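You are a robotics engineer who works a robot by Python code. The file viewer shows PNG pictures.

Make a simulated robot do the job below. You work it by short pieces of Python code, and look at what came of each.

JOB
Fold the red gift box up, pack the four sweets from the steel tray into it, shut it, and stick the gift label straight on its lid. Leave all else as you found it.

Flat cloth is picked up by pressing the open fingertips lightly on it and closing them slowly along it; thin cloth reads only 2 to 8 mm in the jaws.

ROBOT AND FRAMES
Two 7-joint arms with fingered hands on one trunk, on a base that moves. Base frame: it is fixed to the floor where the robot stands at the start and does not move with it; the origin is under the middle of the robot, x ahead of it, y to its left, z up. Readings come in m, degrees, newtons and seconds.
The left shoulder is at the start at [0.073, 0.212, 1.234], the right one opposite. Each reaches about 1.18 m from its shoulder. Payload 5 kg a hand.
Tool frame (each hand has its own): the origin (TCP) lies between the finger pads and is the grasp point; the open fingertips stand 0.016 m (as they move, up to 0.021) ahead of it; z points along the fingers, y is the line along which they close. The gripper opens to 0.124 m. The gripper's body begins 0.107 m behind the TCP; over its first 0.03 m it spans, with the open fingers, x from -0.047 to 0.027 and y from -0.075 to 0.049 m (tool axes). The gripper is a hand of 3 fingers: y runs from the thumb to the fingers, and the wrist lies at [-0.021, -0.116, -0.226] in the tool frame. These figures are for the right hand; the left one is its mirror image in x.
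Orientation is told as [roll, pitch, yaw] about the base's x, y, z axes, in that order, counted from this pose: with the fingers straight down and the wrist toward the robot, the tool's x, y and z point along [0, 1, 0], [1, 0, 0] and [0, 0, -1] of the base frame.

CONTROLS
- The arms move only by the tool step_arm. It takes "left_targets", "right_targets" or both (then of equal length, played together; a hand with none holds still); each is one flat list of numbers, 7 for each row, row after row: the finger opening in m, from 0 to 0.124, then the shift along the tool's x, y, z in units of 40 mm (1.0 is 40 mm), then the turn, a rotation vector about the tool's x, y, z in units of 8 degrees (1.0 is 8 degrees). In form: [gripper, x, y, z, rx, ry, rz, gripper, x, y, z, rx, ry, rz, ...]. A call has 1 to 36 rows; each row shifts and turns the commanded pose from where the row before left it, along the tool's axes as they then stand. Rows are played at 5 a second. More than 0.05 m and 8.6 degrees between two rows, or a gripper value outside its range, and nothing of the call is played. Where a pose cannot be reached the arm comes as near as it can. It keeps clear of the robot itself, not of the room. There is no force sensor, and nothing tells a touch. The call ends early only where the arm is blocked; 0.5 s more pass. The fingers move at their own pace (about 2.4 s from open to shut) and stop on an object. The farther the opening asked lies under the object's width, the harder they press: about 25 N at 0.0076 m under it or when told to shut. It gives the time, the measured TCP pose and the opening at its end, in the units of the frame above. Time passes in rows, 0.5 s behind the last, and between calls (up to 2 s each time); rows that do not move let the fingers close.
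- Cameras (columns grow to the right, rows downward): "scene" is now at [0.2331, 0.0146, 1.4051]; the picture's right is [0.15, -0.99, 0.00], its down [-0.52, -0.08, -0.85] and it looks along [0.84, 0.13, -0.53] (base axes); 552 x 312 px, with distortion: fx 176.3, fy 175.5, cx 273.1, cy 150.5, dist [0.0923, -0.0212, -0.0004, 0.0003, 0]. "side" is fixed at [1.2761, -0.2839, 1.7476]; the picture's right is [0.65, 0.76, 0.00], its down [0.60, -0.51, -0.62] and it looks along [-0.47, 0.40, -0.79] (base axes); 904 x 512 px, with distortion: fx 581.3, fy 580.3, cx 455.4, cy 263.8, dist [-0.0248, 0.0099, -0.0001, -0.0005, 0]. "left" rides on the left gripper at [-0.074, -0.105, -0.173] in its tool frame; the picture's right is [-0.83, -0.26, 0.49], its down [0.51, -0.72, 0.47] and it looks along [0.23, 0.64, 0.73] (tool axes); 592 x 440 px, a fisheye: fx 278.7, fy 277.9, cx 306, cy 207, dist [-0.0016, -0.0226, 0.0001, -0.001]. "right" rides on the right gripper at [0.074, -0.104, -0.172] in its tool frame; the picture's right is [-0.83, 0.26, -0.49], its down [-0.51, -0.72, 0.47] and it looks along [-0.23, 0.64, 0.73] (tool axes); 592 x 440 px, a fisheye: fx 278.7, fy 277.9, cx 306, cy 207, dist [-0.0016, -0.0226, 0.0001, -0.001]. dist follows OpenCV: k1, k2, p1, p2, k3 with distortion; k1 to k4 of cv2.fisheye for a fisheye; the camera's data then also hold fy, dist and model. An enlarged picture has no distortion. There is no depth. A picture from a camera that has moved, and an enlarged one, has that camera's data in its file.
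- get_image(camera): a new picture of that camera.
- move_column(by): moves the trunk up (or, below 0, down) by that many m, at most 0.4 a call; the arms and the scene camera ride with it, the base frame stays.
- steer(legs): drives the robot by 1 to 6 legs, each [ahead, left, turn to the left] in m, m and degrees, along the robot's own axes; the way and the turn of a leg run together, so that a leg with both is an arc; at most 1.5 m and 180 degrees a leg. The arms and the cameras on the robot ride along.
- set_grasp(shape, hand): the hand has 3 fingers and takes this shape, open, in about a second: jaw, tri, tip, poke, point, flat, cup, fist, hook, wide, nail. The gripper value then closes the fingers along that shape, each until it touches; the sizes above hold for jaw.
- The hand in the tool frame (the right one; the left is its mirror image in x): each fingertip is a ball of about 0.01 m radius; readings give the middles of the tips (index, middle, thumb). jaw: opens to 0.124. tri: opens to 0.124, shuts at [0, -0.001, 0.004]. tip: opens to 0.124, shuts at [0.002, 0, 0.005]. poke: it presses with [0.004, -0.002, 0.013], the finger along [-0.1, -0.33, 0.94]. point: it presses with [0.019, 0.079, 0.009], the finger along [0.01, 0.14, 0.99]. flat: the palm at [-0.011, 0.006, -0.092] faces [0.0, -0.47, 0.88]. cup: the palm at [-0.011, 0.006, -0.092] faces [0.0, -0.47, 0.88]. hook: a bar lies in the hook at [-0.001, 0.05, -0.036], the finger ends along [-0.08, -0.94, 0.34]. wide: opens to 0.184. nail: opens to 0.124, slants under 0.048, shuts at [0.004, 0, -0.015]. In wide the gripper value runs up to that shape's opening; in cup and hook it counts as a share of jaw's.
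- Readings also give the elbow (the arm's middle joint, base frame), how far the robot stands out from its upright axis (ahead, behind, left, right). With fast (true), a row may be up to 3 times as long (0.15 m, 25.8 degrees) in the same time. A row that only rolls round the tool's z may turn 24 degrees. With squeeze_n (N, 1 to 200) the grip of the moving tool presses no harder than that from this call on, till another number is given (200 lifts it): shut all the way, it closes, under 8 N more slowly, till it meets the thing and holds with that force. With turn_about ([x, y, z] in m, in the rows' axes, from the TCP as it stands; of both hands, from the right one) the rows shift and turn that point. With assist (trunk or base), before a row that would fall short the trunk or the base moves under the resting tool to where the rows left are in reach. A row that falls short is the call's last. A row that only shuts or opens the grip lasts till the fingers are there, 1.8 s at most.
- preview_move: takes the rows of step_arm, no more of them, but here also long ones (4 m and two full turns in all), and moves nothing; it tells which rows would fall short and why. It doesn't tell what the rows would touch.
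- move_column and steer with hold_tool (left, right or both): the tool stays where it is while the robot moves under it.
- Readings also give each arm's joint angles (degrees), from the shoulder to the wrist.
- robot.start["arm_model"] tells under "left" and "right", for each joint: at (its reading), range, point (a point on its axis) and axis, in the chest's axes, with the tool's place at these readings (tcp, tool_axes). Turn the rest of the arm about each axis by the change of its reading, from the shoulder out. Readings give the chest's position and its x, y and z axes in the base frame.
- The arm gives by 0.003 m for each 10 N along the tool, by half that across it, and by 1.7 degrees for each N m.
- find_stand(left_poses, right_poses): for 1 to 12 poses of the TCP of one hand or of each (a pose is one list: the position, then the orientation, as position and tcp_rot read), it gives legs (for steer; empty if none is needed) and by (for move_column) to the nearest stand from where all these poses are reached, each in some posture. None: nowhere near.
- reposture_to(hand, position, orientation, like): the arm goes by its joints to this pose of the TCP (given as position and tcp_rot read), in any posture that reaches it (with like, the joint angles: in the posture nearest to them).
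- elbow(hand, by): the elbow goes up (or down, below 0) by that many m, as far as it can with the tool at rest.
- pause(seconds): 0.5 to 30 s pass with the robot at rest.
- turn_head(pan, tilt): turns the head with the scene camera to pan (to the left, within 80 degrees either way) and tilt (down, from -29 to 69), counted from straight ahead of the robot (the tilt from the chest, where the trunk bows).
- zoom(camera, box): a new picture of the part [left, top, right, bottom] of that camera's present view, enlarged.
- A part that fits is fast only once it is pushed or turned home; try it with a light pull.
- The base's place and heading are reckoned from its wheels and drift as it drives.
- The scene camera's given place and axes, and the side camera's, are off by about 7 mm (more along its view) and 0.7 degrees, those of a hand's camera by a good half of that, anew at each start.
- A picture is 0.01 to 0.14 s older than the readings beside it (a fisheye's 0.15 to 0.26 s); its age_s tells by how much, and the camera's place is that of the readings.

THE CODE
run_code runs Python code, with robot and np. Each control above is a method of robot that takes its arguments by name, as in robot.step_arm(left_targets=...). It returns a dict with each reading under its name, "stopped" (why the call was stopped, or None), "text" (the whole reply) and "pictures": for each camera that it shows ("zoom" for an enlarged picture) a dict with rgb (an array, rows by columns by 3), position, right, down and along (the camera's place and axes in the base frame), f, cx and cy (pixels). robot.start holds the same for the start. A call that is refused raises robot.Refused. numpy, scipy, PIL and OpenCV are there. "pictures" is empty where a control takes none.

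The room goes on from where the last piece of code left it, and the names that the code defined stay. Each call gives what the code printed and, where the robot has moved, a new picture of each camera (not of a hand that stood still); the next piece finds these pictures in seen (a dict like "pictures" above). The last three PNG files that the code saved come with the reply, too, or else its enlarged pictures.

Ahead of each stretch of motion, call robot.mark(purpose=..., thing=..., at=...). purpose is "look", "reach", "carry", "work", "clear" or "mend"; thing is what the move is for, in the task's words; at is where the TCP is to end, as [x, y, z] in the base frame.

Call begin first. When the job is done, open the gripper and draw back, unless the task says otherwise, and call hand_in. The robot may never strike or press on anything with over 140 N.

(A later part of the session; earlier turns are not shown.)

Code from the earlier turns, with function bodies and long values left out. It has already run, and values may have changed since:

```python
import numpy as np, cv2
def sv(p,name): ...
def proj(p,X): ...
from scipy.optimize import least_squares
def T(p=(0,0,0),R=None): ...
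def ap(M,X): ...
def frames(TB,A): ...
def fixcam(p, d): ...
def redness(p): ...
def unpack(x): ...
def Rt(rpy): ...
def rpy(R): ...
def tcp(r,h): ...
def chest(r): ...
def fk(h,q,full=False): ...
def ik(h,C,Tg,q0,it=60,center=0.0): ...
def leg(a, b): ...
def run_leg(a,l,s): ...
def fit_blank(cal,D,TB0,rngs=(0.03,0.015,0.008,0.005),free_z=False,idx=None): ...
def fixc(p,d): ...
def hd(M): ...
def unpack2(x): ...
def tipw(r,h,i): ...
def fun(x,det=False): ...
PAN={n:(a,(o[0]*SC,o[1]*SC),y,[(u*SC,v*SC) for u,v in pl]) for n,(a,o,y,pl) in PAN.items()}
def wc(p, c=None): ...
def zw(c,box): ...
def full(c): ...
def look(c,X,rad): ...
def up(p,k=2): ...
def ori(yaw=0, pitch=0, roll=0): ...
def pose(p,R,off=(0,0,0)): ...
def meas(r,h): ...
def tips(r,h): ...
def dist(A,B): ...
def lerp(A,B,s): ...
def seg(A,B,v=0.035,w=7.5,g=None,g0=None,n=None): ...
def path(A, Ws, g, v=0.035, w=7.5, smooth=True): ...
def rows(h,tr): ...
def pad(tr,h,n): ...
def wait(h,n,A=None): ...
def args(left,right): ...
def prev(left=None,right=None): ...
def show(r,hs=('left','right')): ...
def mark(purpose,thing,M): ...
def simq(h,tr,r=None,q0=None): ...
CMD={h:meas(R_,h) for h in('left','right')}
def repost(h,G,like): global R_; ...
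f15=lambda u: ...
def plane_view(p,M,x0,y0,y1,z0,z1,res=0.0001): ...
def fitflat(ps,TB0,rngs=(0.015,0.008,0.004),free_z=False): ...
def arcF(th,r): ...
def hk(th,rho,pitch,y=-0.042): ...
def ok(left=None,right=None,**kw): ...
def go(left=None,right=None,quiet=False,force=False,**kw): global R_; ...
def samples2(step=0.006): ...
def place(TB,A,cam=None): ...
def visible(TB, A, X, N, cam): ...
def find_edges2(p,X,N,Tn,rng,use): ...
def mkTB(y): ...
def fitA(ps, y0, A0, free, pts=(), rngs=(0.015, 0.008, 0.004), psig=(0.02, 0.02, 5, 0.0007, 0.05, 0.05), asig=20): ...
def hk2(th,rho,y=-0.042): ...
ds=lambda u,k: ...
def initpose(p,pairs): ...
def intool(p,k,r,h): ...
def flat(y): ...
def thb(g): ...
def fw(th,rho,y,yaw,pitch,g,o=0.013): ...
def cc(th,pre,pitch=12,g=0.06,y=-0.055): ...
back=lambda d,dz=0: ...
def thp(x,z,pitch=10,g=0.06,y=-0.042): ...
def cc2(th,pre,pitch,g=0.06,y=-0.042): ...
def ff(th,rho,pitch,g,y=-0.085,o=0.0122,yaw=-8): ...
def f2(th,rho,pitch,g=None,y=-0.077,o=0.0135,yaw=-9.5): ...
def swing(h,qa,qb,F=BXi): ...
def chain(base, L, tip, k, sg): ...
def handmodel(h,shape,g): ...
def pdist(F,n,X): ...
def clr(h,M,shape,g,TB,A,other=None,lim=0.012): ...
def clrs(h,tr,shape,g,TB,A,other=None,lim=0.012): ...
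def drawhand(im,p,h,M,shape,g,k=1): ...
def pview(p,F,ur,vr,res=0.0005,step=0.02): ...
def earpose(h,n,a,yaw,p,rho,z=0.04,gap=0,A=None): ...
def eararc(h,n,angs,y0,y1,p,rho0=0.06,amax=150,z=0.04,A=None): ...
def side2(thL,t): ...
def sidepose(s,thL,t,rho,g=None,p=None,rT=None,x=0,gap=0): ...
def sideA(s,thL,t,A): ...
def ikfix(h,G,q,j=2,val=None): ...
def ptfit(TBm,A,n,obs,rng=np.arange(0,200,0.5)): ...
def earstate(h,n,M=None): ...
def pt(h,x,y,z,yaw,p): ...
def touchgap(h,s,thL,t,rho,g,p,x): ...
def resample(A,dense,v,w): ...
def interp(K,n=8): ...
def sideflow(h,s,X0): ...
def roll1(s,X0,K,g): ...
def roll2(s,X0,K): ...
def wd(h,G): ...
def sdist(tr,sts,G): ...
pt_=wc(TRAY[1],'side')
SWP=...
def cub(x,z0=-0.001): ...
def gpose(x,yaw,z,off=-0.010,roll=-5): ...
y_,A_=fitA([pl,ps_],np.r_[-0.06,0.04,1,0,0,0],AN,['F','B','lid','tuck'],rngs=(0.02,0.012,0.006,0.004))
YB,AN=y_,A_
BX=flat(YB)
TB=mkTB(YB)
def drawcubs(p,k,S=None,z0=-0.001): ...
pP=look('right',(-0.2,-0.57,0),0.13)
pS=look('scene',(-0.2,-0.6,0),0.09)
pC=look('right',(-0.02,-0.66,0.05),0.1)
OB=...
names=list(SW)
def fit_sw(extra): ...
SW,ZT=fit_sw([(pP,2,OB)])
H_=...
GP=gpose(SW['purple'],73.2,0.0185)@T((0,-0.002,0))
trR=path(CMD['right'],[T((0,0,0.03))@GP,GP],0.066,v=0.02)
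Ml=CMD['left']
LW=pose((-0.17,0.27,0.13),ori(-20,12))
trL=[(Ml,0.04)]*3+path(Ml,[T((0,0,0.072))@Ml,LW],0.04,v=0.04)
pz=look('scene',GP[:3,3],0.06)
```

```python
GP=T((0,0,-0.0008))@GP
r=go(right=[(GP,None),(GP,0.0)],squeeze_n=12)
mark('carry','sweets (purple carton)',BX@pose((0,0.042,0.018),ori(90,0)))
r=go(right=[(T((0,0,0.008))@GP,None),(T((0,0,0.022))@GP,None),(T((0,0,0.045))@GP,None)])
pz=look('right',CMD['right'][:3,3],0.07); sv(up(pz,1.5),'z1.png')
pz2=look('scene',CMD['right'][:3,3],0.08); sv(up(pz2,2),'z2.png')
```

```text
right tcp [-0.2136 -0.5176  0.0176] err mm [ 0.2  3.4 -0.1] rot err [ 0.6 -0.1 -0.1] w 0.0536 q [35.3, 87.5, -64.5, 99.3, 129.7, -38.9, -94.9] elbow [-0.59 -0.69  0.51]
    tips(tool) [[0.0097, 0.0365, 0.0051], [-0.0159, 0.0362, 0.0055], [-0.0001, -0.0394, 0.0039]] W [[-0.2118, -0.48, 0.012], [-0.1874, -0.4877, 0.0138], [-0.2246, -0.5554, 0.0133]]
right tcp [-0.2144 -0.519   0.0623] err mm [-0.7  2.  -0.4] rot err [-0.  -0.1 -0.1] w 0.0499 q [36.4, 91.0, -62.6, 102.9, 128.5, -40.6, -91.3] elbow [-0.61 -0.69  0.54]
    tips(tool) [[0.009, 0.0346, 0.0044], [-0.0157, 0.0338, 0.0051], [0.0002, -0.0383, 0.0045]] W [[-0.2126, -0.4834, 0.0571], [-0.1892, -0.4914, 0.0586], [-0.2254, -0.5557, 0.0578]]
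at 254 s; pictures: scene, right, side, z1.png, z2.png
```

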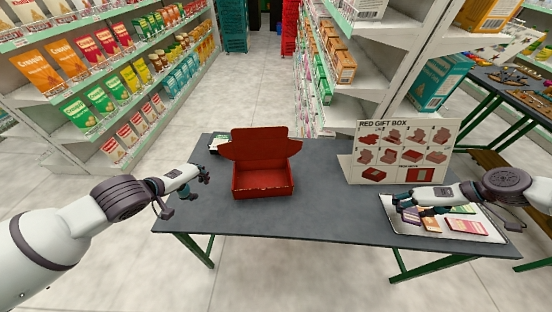

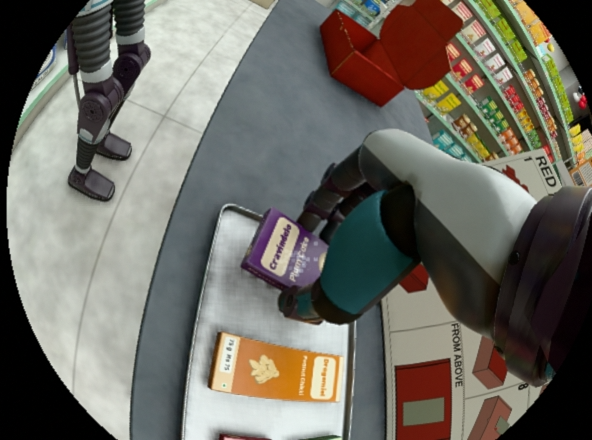

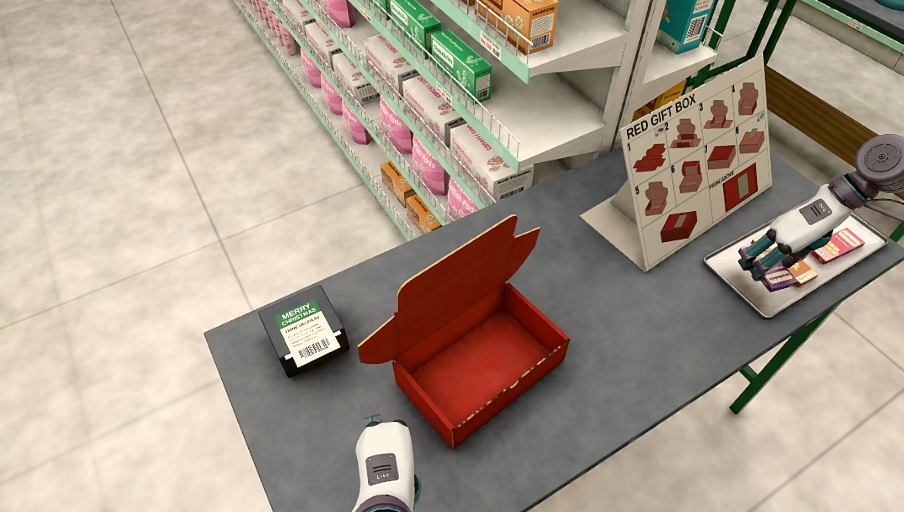

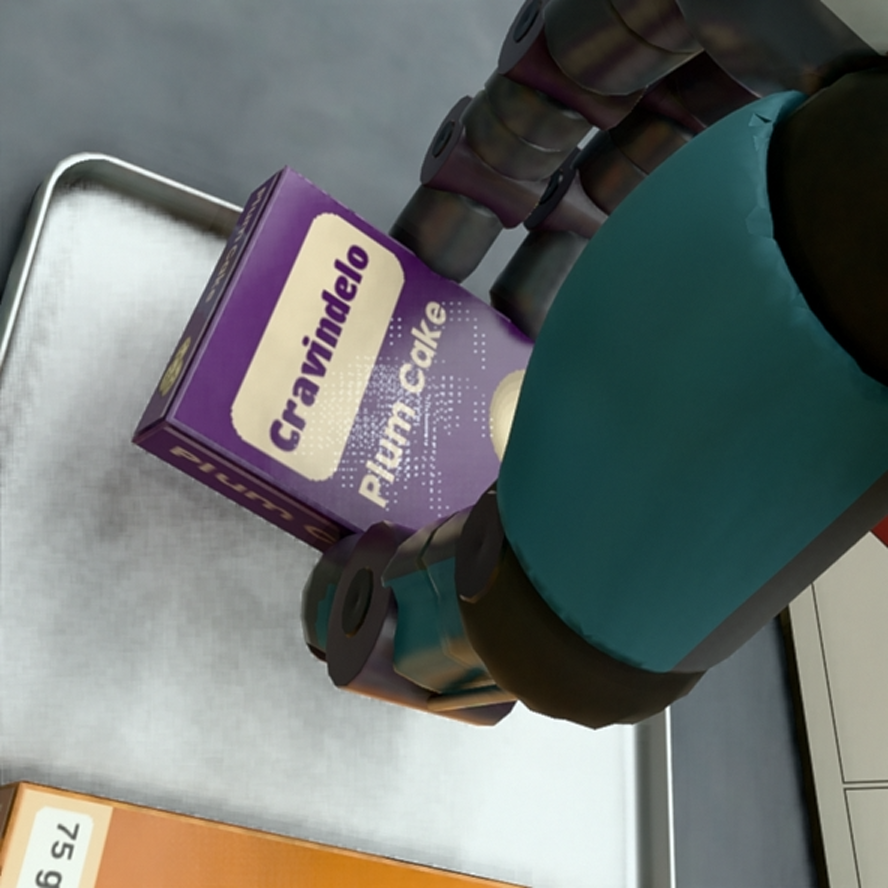

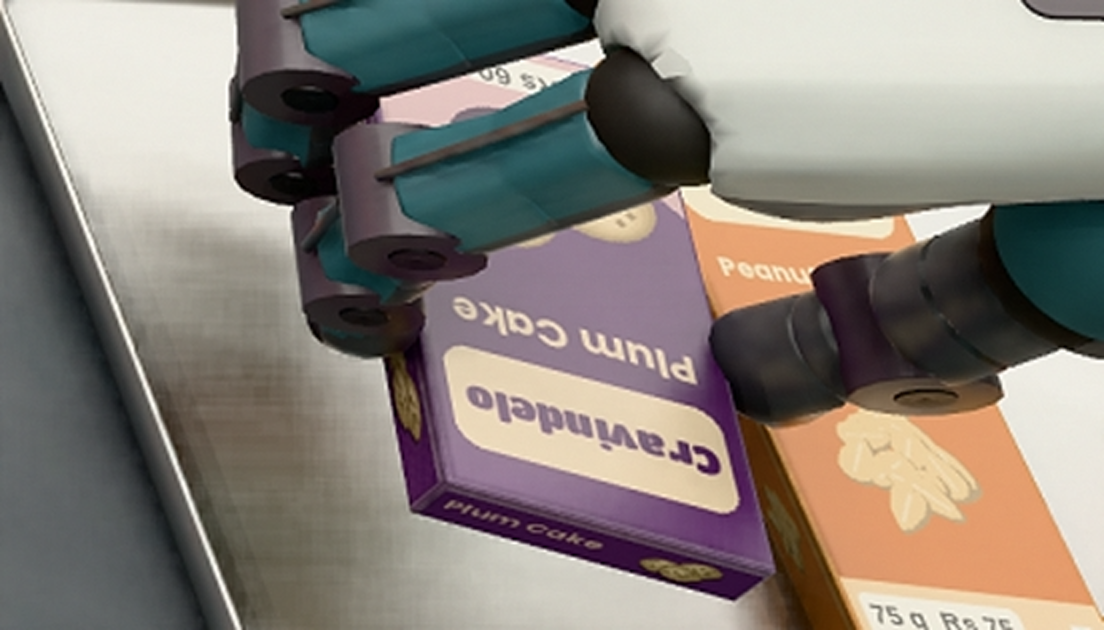

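```python
pl=full('left'); ps_=look('side',(-0.05,0.04,0.05),0.3)
YB,AN=fitA([pl,ps_,look('scene',(-0.05,0.04,0.08),0.2)],YB,AN,['F','B','lid','tuck'],rngs=(0.008,0.004)); BX=flat(YB); BXi=np.linalg.inv(BX); TB=mkTB(YB)
def placepose(xc,yc,zb,dy=-0.0015,off=-0.010,roll=-5,h=0.0165):
    # TCP for a carton whose bottom centre is at (xc,yc,zb) in the box, long way front to back
    return BX@T((xc+off,yc-dy,zb+h),ori(90,0,roll))
def cartonclr(M,x,off=-0.010,h=0.0165):
    F=M@np.linalg.inv(T((off,0,h),ori(90,0,-5))); a,b=max(x[3:5])/2,min(x[3:5])/2
    P=np.array([(i*a,j*b,k*x[5]) for i in np.linspace(-1,1,9) for j in np.linspace(-1,1,5) for k in (0,1)]); P=ap(F,P); Fr=frames(TB,AN)
    d={n:round(float(pdist(Fr[n],n,P).min())*1000) for n in PAN if n!='base'}; return {n:v for n,v in d.items() if v<10}
def carry(G,via):
    up_=T((0,0,0.115-G[2,3]))@G
    tr=path(CMD['right'],via+[BX@T((-0.012,0,0))@BXi@up_,T((0,0,0.03))@G],None,v=0.04)
    return tr+seg(tr[-1][0],T((0,0,0.008))@G,n=1)+seg(T((0,0,0.008))@G,G,n=1)
G=placepose(0.008,0.042,0.001)
tr=carry(G,[pose((-0.2,-0.45,0.115),ori(78,0,-5)),BX@pose((-0.04,-0.2,0.12),ori(88,0,-5))])
for i,(M,_) in enumerate(tr):
    o={**clr('right',M,'jaw',0.056,TB,AN,('left',CMD['left'],'jaw',0.04),0.008),**cartonclr(M,SW['purple'])}
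    if o: print(i,o)
if ok(right=tr): mark('carry','sweets (purple carton)',G); r=go(right=tr)
pz=look('left',ap(BX,(0,0.04,0.02)),0.1); sv(up(pz,1.5),'z1.png')
pz2=look('right',ap(BX,(0,0.04,0.02)),0.1); sv(up(pz2,1.5),'z2.png')
```

```text
pose [-0.0582  0.0423  5.1818  0.0004  0.0023 -0.0036] n [215, 265, 207] med 0.63 {'F': (88.3, 0.6), 'B': (86.3, 0.5), 'lid': (8.8, 0.8), 'tuck': (3.8, 0.8)}
17 {'tuck/wrist': 4}
18 {'tuck/wrist': 8}
19 {'base/indextip': 2, 'base/middletip': 4, 'base/thumbtip': 3, 'table/indextip': 4, 'table/middletip': 6, 'table/thumbtip': 6}
right tcp [-0.0631  0.0876  0.0179] err mm [1.1 2.2 0.4] rot err [ 0.2 -0.1 -0.2] w 0.0501 q [59.0, 27.6, -73.5, 92.3, 75.5, -55.1, -42.2] elbow [-0.29 -0.4   0.28]
    tips(tool) [[0.0095, 0.0327, 0.0053], [-0.0157, 0.0338, 0.0051], [0.0002, -0.0383, 0.0045]] W [[-0.0749, 0.1195, 0.0119], [-0.05, 0.1227, 0.0143], [-0.0595, 0.0495, 0.0132]]
at 258 s; pictures: scene, right, side, z1.png, z2.png
```

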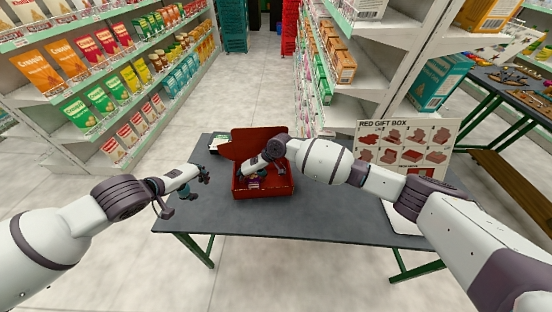

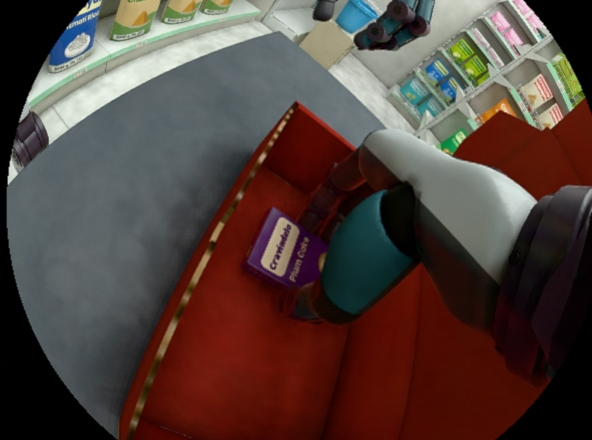

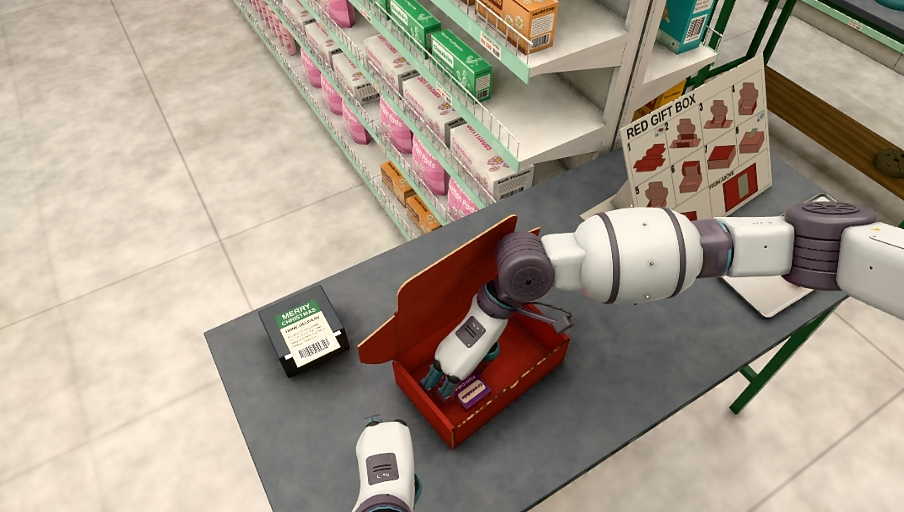

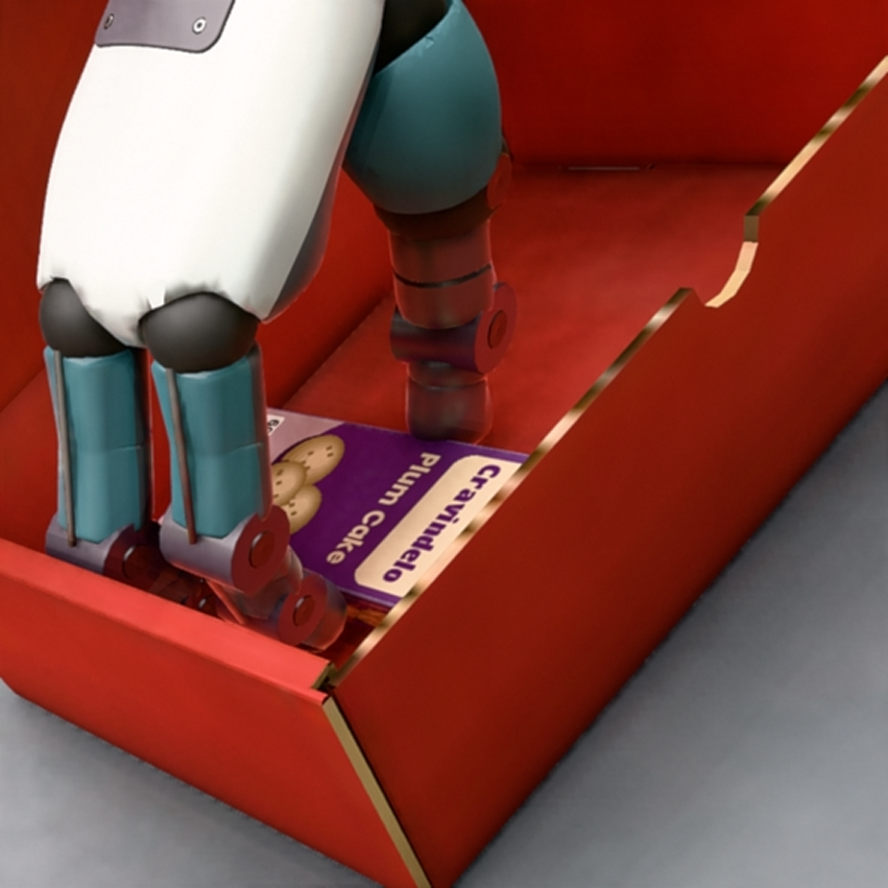

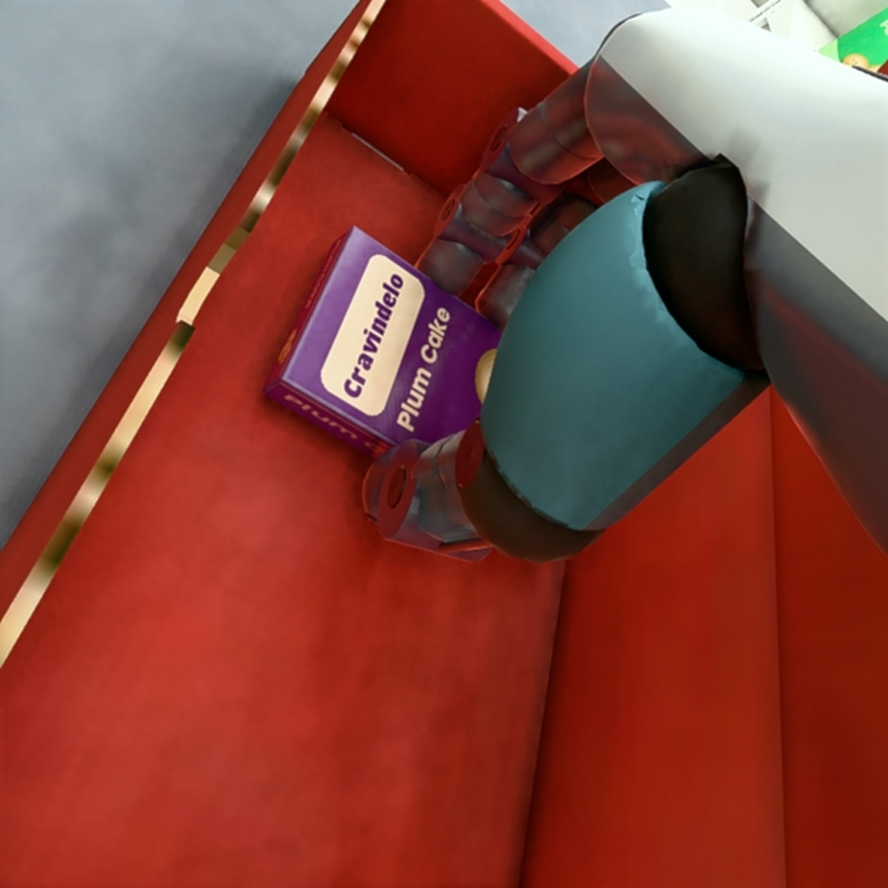

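```python
a1=look('right',ap(BX,(-0.04,0.121,0.0)),0.025); a2=look('right',ap(BX,(-0.04,-0.121,0.0)),0.025)
sv(np.hstack([a1['rgb'],a2['rgb']]),'z1.png')
def leave(Gq,gopen,via,Gn,gn):
    M0=CMD['right']; up_=BX@T((-0.012,0,0.115-M0[2,3]))@BXi@M0
    a=[(M0,gopen)]*2+[(T((0,0,0.02))@M0,gopen)]
    b=path(a[-1][0],[up_]+via+[T((0,0,0.06))@Gn,T((0,0,0.012))@Gn],gopen,v=0.04)
    b=[(M,gopen if i<4 else gn) for i,(M,_) in enumerate(b)]
    return a+b+[(Gn,gn)]
GO=gpose(SW['orange'],83.9,0.0175)
tr=leave(G,0.066,[BX@pose((-0.04,-0.2,0.12),ori(88,0,-5)),pose((-0.2,-0.48,0.11),ori(84,0,-5))],GO,0.064)
for i,(M,g) in enumerate(tr[:12]):
    o=clr('right',M,'jaw',g,TB,AN,None,0.005)
    if o: print(i,o)
if ok(right=tr):
    mark('clear','sweets (purple carton)',tr[5][0]); go(right=tr[:3],quiet=True)
    mark('reach','sweets (orange carton)',GO); r=go(right=tr[3:])
pz=look('right',GO[:3,3],0.08); sv(drawcubs(pz,1.5,{'o':SW['orange']},z0=ZT),'z2.png')
```

```text
0 {'base/indextip': 2, 'base/middletip': 4, 'base/thumbtip': 3, 'table/indextip': 4}
1 {'base/indextip': 2, 'base/middletip': 4, 'base/thumbtip': 3, 'table/indextip': 4}
right tcp [-0.2077 -0.6147  0.0185] err mm [-0.2 -1.7  1. ] rot err [ 0.1 -0.  -0.1] w 0.0644 q [34.3, 84.7, -59.8, 83.9, 133.5, -56.9, -112.3] elbow [-0.58 -0.69  0.49]
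    tips(tool) [[0.0072, 0.0416, 0.0048], [-0.0157, 0.0427, 0.0056], [0.0002, -0.0439, 0.0045]] W [[-0.2099, -0.5726, 0.0131], [-0.187, -0.574, 0.0143], [-0.2122, -0.6583, 0.0139]]
at 266 s; pictures: scene, right, side, z1.png, z2.png
```

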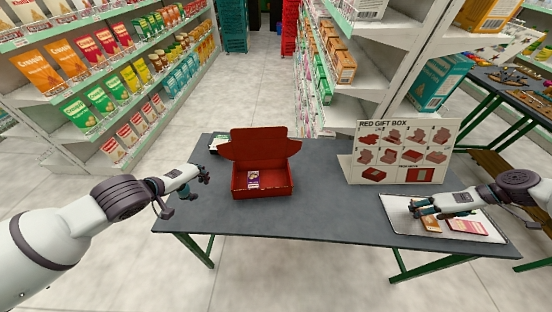

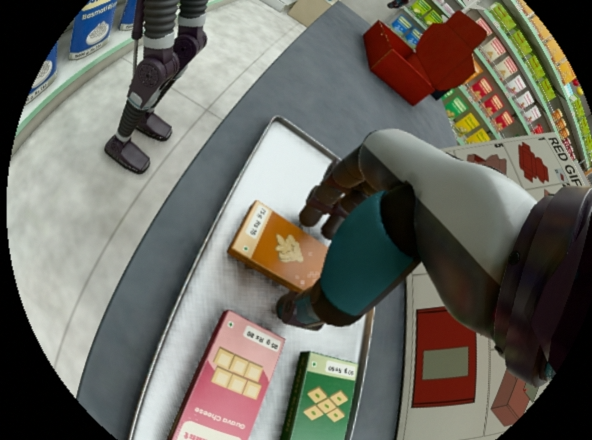

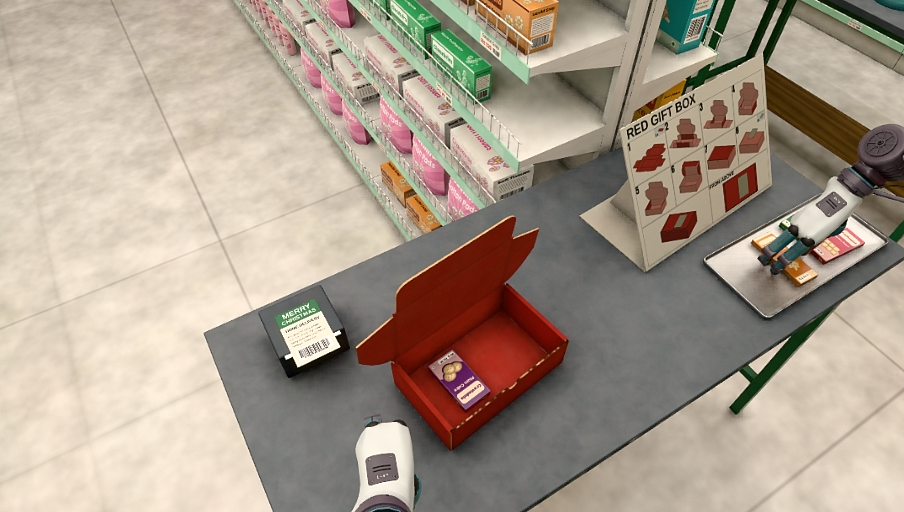

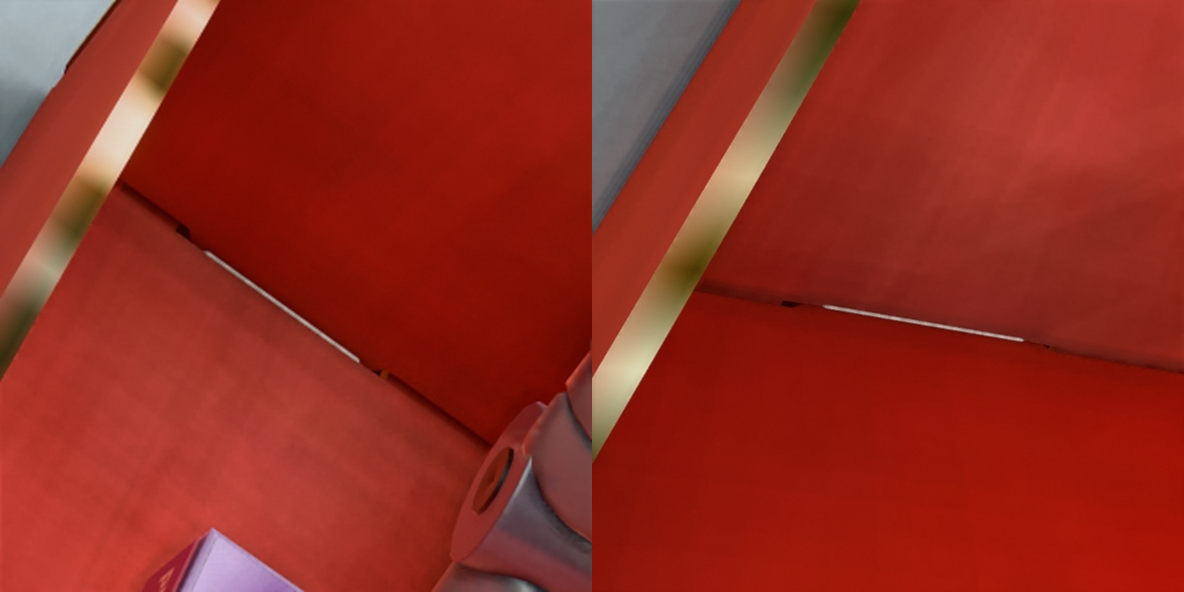

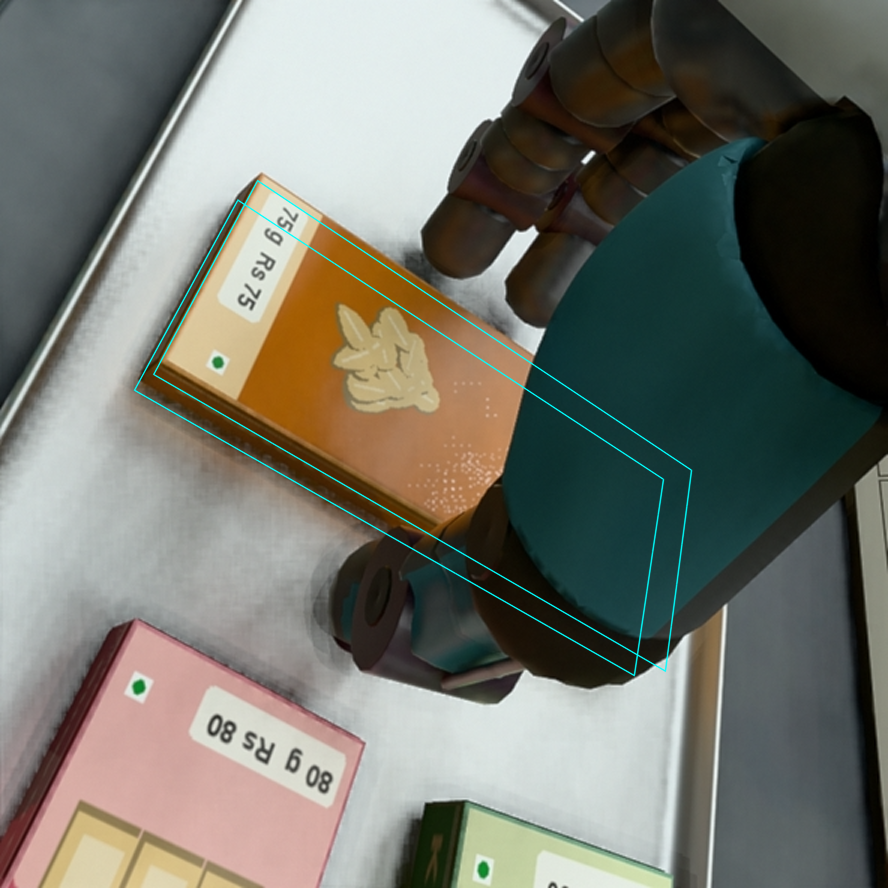

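```python
GO2=T((0,0,-0.0022))@GO@T((0,0.001,0))
r=go(right=[(GO2,None),(GO2,0.0)],squeeze_n=12)
mark('carry','sweets (orange carton)',BX@pose((0,-0.042,0.018),ori(90,0)))
r=go(right=[(T((0,0,0.008))@GO2,None),(T((0,0,0.022))@GO2,None),(T((0,0,0.045))@GO2,None)])
pz=look('right',CMD['right'][:3,3],0.09); sv(up(pz,1.5),'z1.png')
pl=full('left'); ps_=look('side',(-0.05,0.04,0.05),0.3)
YB,AN=fitA([pl,ps_,look('scene',(-0.05,0.04,0.08),0.2)],YB,AN,['F','B','lid','tuck'],rngs=(0.008,0.004)); BX=flat(YB); BXi=np.linalg.inv(BX); TB=mkTB(YB)
pz2=look('scene',CMD['right'][:3,3],0.09); sv(up(pz2,2),'z2.png')
```

```text
right tcp [-0.2058 -0.6122  0.0184] err mm [ 1.5 -0.3  3.1] rot err [ 0.3  0.1 -0. ] w 0.0494 q [34.3, 84.6, -59.7, 83.9, 133.6, -57.0, -112.2] elbow [-0.58 -0.69  0.49]
    tips(tool) [[0.0076, 0.0367, 0.005], [-0.0162, 0.0312, 0.0054], [-0.0007, -0.0361, 0.0038]] W [[-0.209, -0.575, 0.0129], [-0.186, -0.583, 0.0145], [-0.2087, -0.6482, 0.0144]]
right tcp [-0.2061 -0.612   0.0609] err mm [1.3 0.  0.6] rot err [-0.3  0.1  0.1] w 0.0335 q [35.2, 87.9, -58.1, 87.5, 133.0, -58.1, -109.1] elbow [-0.59 -0.69  0.52]
    tips(tool) [[0.0073, 0.0241, 0.0051], [-0.0163, 0.0256, 0.0052], [0.0, -0.0297, 0.0043]] W [[-0.2104, -0.5873, 0.055], [-0.1868, -0.5883, 0.0569], [-0.2088, -0.6416, 0.0567]]
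pose [-0.0577  0.046   5.2707  0.0007  0.0029  0.0089] n [211, 261, 201] med 0.53 {'F': (88.3, 0.7), 'B': (86.8, 0.5), 'lid': (8.5, 0.8), 'tuck': (3.7, 0.8)}
at 269 s; pictures: scene, right, side, z1.png, z2.png
```

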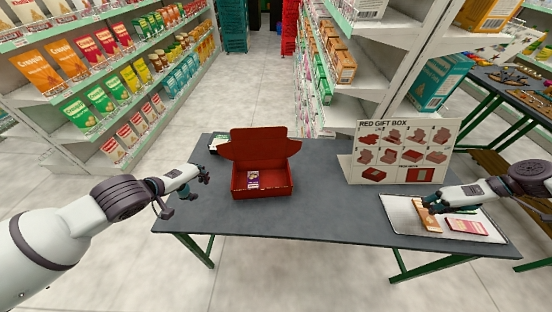

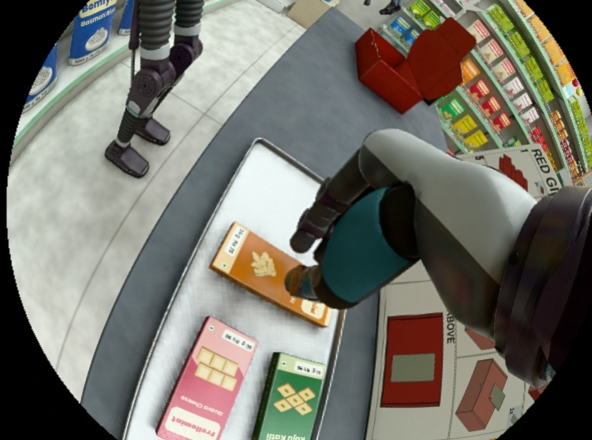

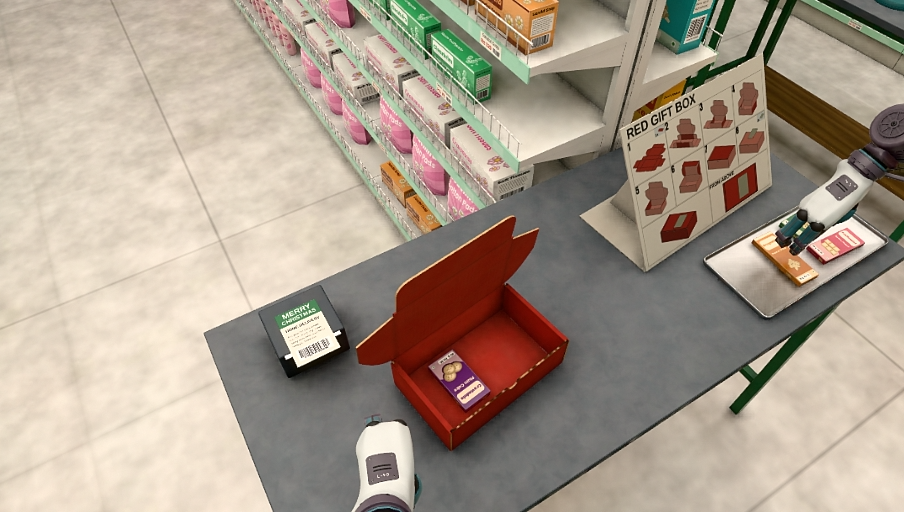

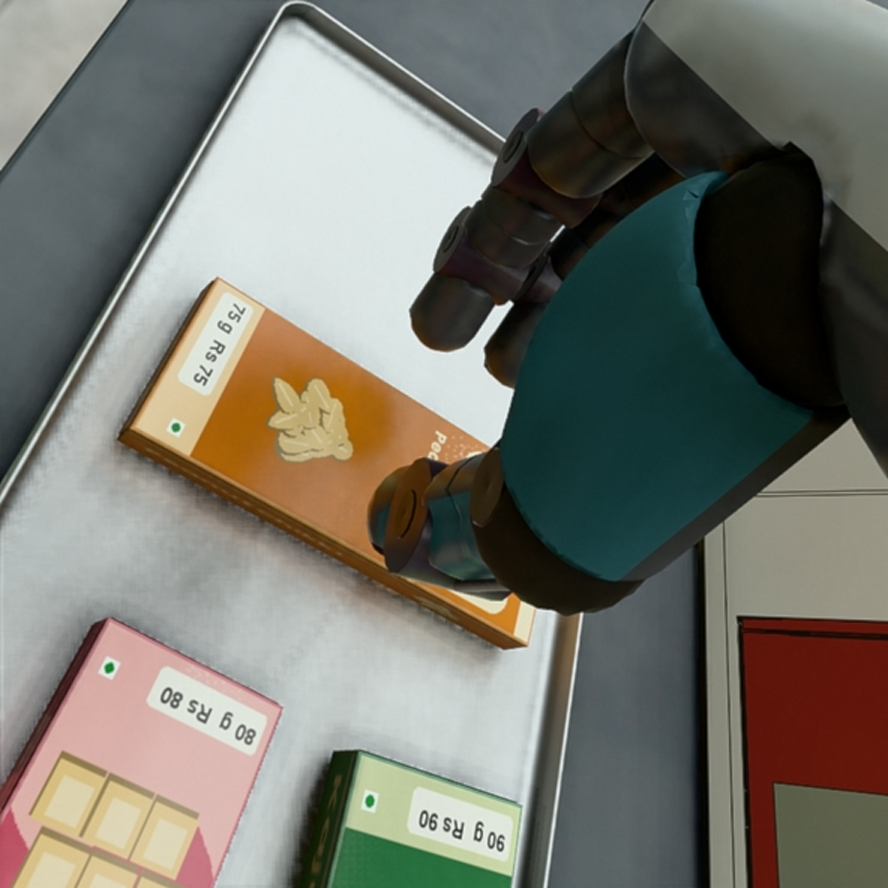

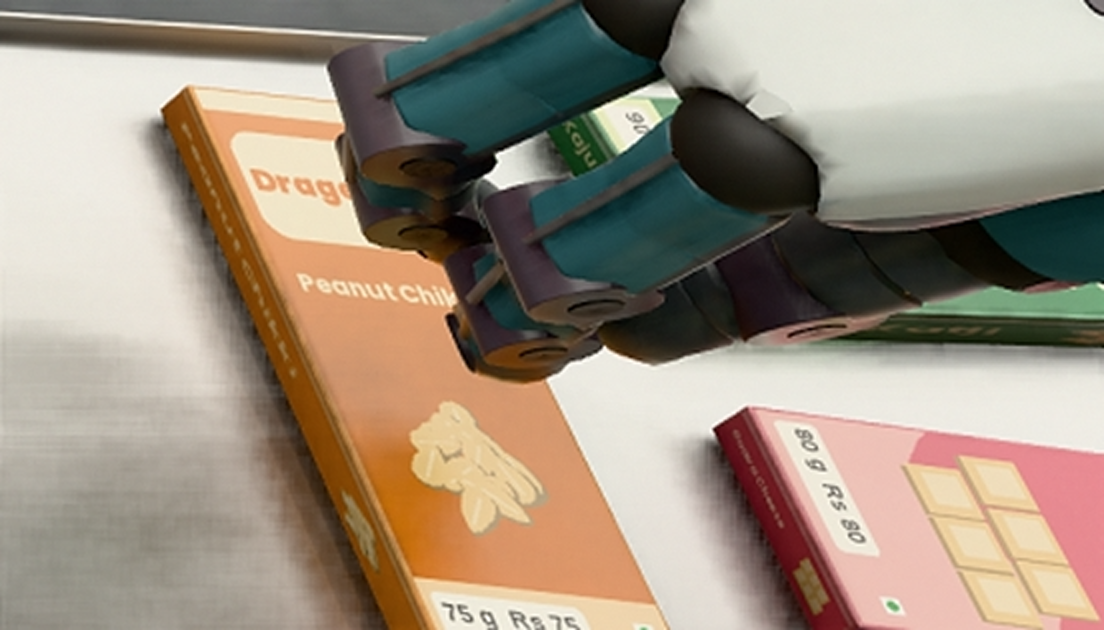

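```python
pO=look('right',(-0.2,-0.62,0),0.1)
sv(drawcubs(pO,1.5,{'o':SW['orange']},z0=ZT),'z1.png')
GO=T((0,0,0))@gpose(SW['orange'],83.9,0.0176,off=-0.009,roll=0)@T((0,0.0015,0)); GO=T(GO[:3,3],ori(83.9,0.8,0))
tr=[(CMD['right'],0.06)]*2+seg(CMD['right'],T((0,0,0.006))@GO,n=2,g=0.06)+[(GO,0.06)]
mark('mend','sweets (orange carton)',GO); r=go(right=tr,squeeze_n=18)
pz=look('right',GO[:3,3],0.07); sv(drawcubs(pz,1.5,{'o':SW['orange']},z0=ZT),'z2.png')
```

```text
right tcp [-0.2045 -0.6127  0.0186] err mm [ 1.8 -1.1  1. ] rot err [-0.2 -0.1 -0. ] w 0.0569 q [41.0, 82.2, -64.9, 80.5, 131.6, -62.5, -108.2] elbow [-0.56 -0.68  0.48]
    tips(tool) [[0.0072, 0.0401, 0.006], [-0.0153, 0.0402, 0.0053], [-0.0003, -0.0391, 0.0038]] W [[-0.2074, -0.572, 0.013], [-0.185, -0.5743, 0.0137], [-0.2084, -0.6516, 0.0144]]
at 271 s; pictures: scene, right, side, z1.png, z2.png
```

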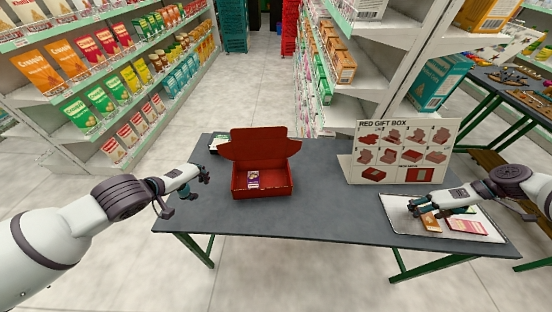

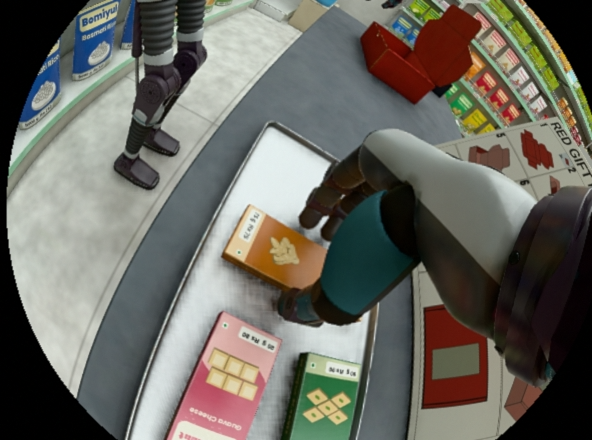

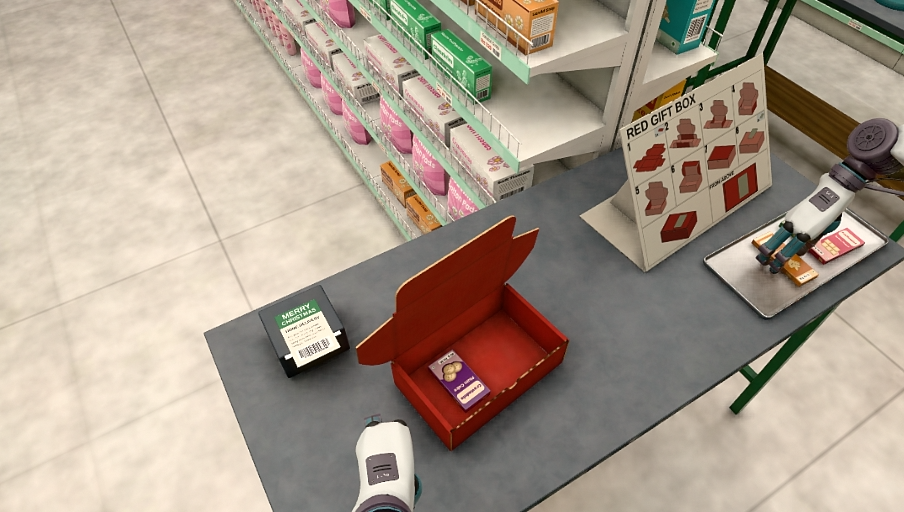

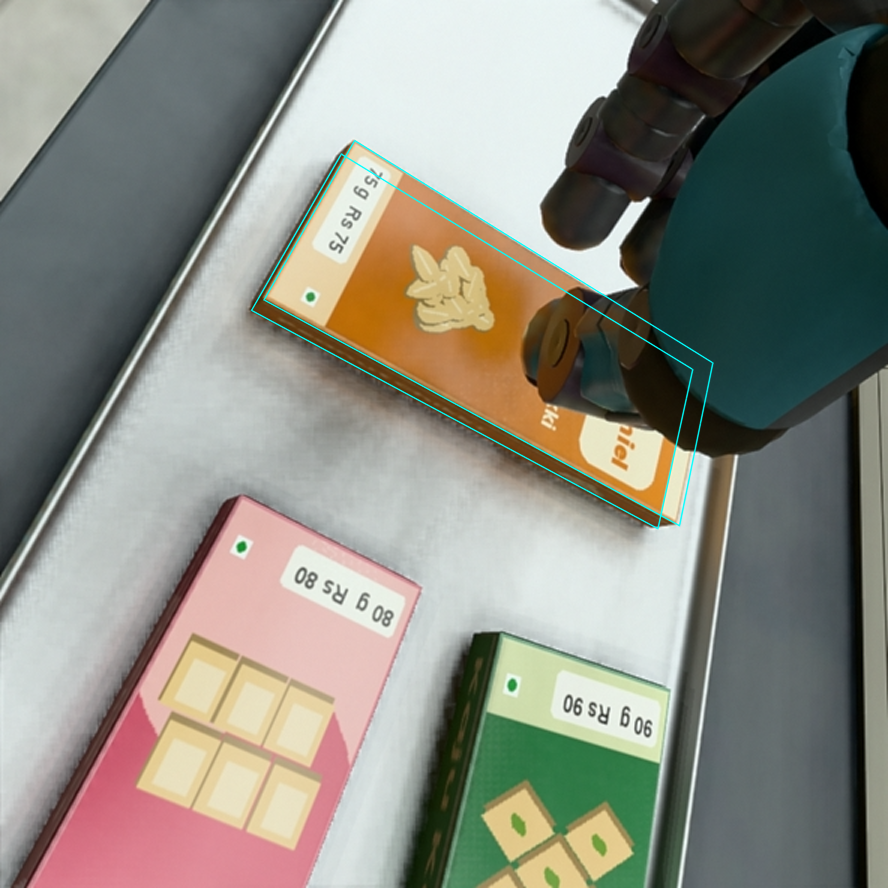

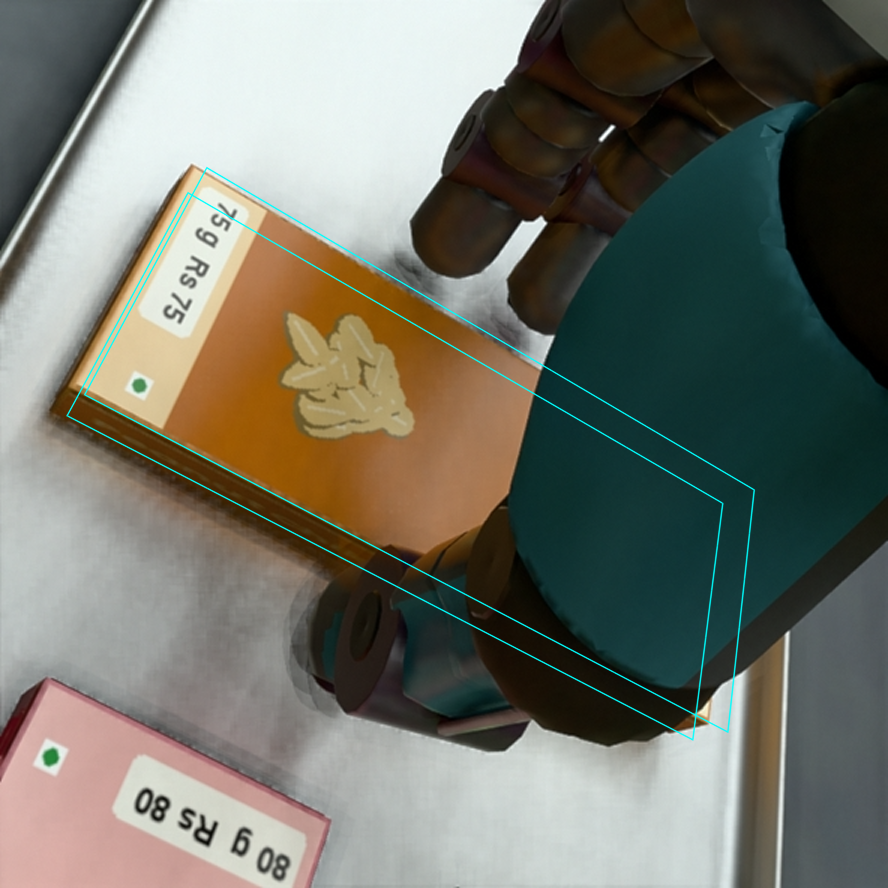

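```python
fp=ap(GO,(0,0.04,0.0055)); GO2=pose(fp+[0,0,-0.0003],ori(83.9,2.2,0),(0,0.04,0.0055))
r=go(right=[(GO2,None),(GO2,0.0),(GO2,0.0),(GO2,0.0),(GO2,0.0)],squeeze_n=18)
pz=look('right',GO[:3,3],0.07); sv(up(pz,1.5),'z2.png')
```

```text
right tcp [-0.2056 -0.6136  0.0187] err mm [ 0.7 -1.9  2.3] rot err [-0.4  0.2 -0.1] w 0.043 q [40.8, 82.0, -64.7, 79.6, 132.9, -63.4, -109.2] elbow [-0.56 -0.68  0.48]
    tips(tool) [[0.0094, 0.029, 0.005], [-0.0161, 0.0298, 0.0051], [0.0004, -0.0351, 0.0033]] W [[-0.2118, -0.5836, 0.0146], [-0.1864, -0.5856, 0.0144], [-0.2098, -0.6483, 0.0143]]
at 273 s; pictures: scene, right, side, z2.png
```

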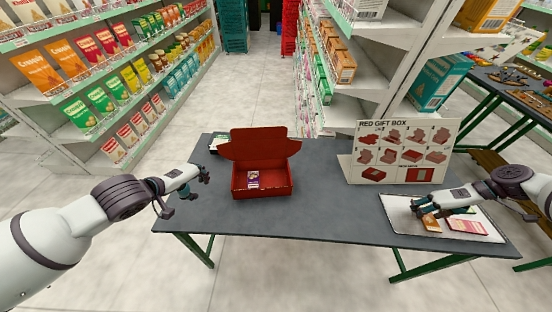

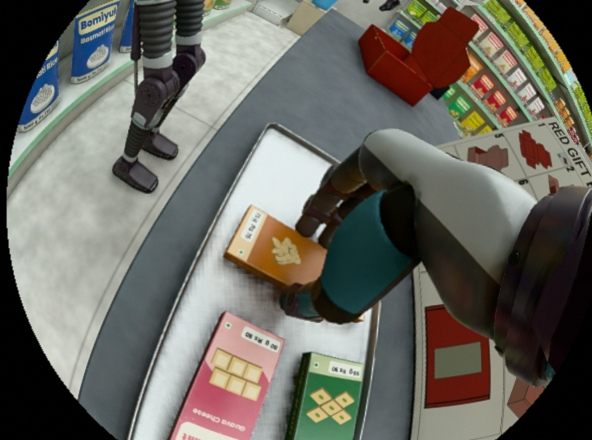

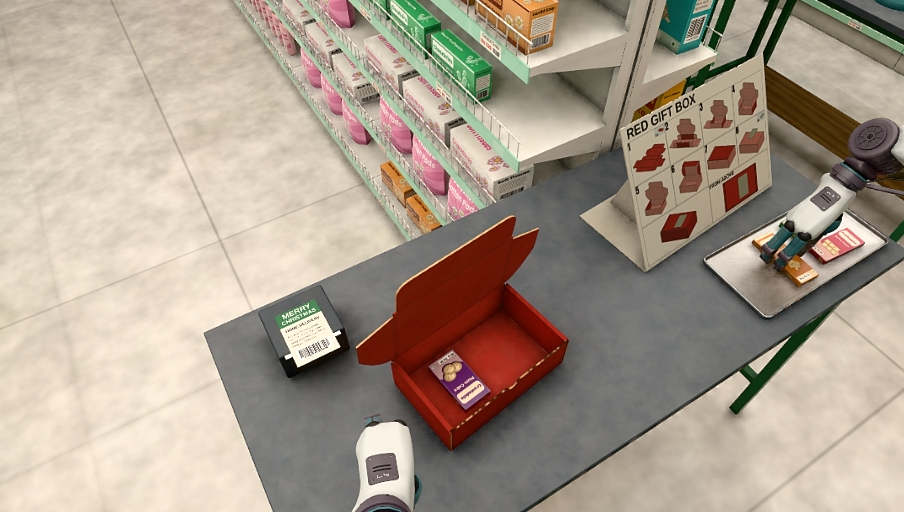

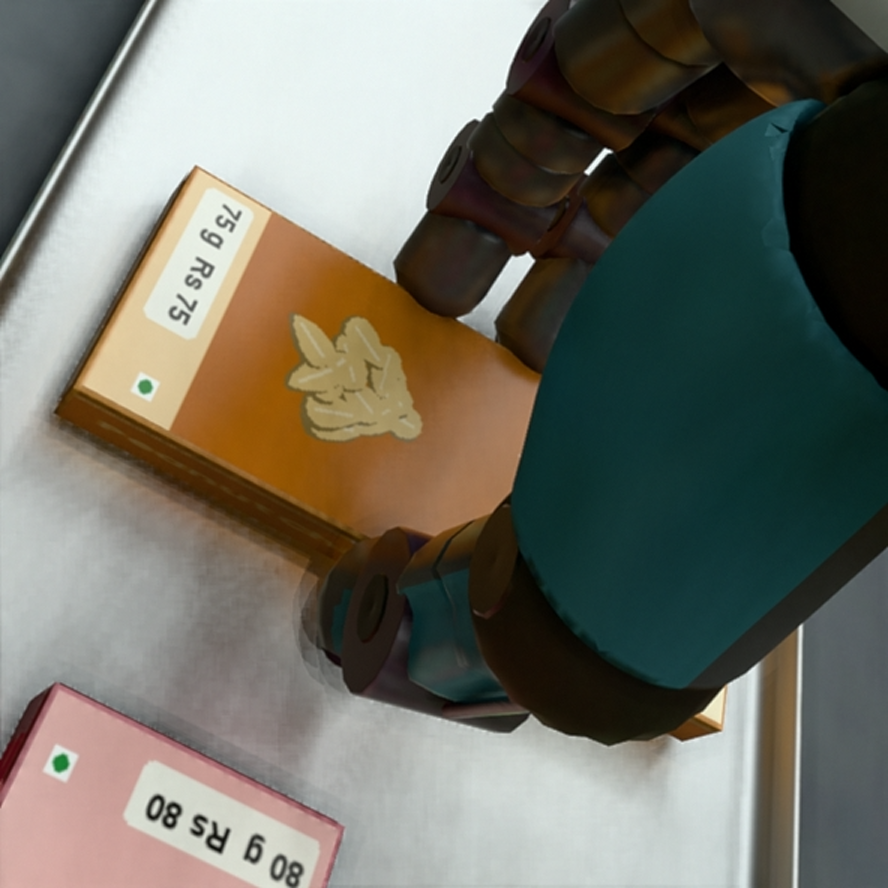

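```python
r=go(right=[(T((0,0,d))@GO2,None) for d in (0.003,0.006,0.010,0.015)])
pz=look('right',CMD['right'][:3,3],0.07); sv(up(pz,1.5),'z2.png')
```

```text
right tcp [-0.2069 -0.6129  0.0313] err mm [-0.6 -1.2 -0.1] rot err [-0.2  0.1 -0.1] w 0.0429 q [40.8, 83.2, -64.2, 80.9, 133.3, -63.8, -108.7] elbow [-0.57 -0.69  0.48]
    tips(tool) [[0.0094, 0.029, 0.005], [-0.0161, 0.0298, 0.0051], [0.0004, -0.0351, 0.0033]] W [[-0.2131, -0.5829, 0.0273], [-0.1877, -0.5849, 0.0272], [-0.2111, -0.6476, 0.0267]]
at 275 s; pictures: scene, right, side, z2.png
```

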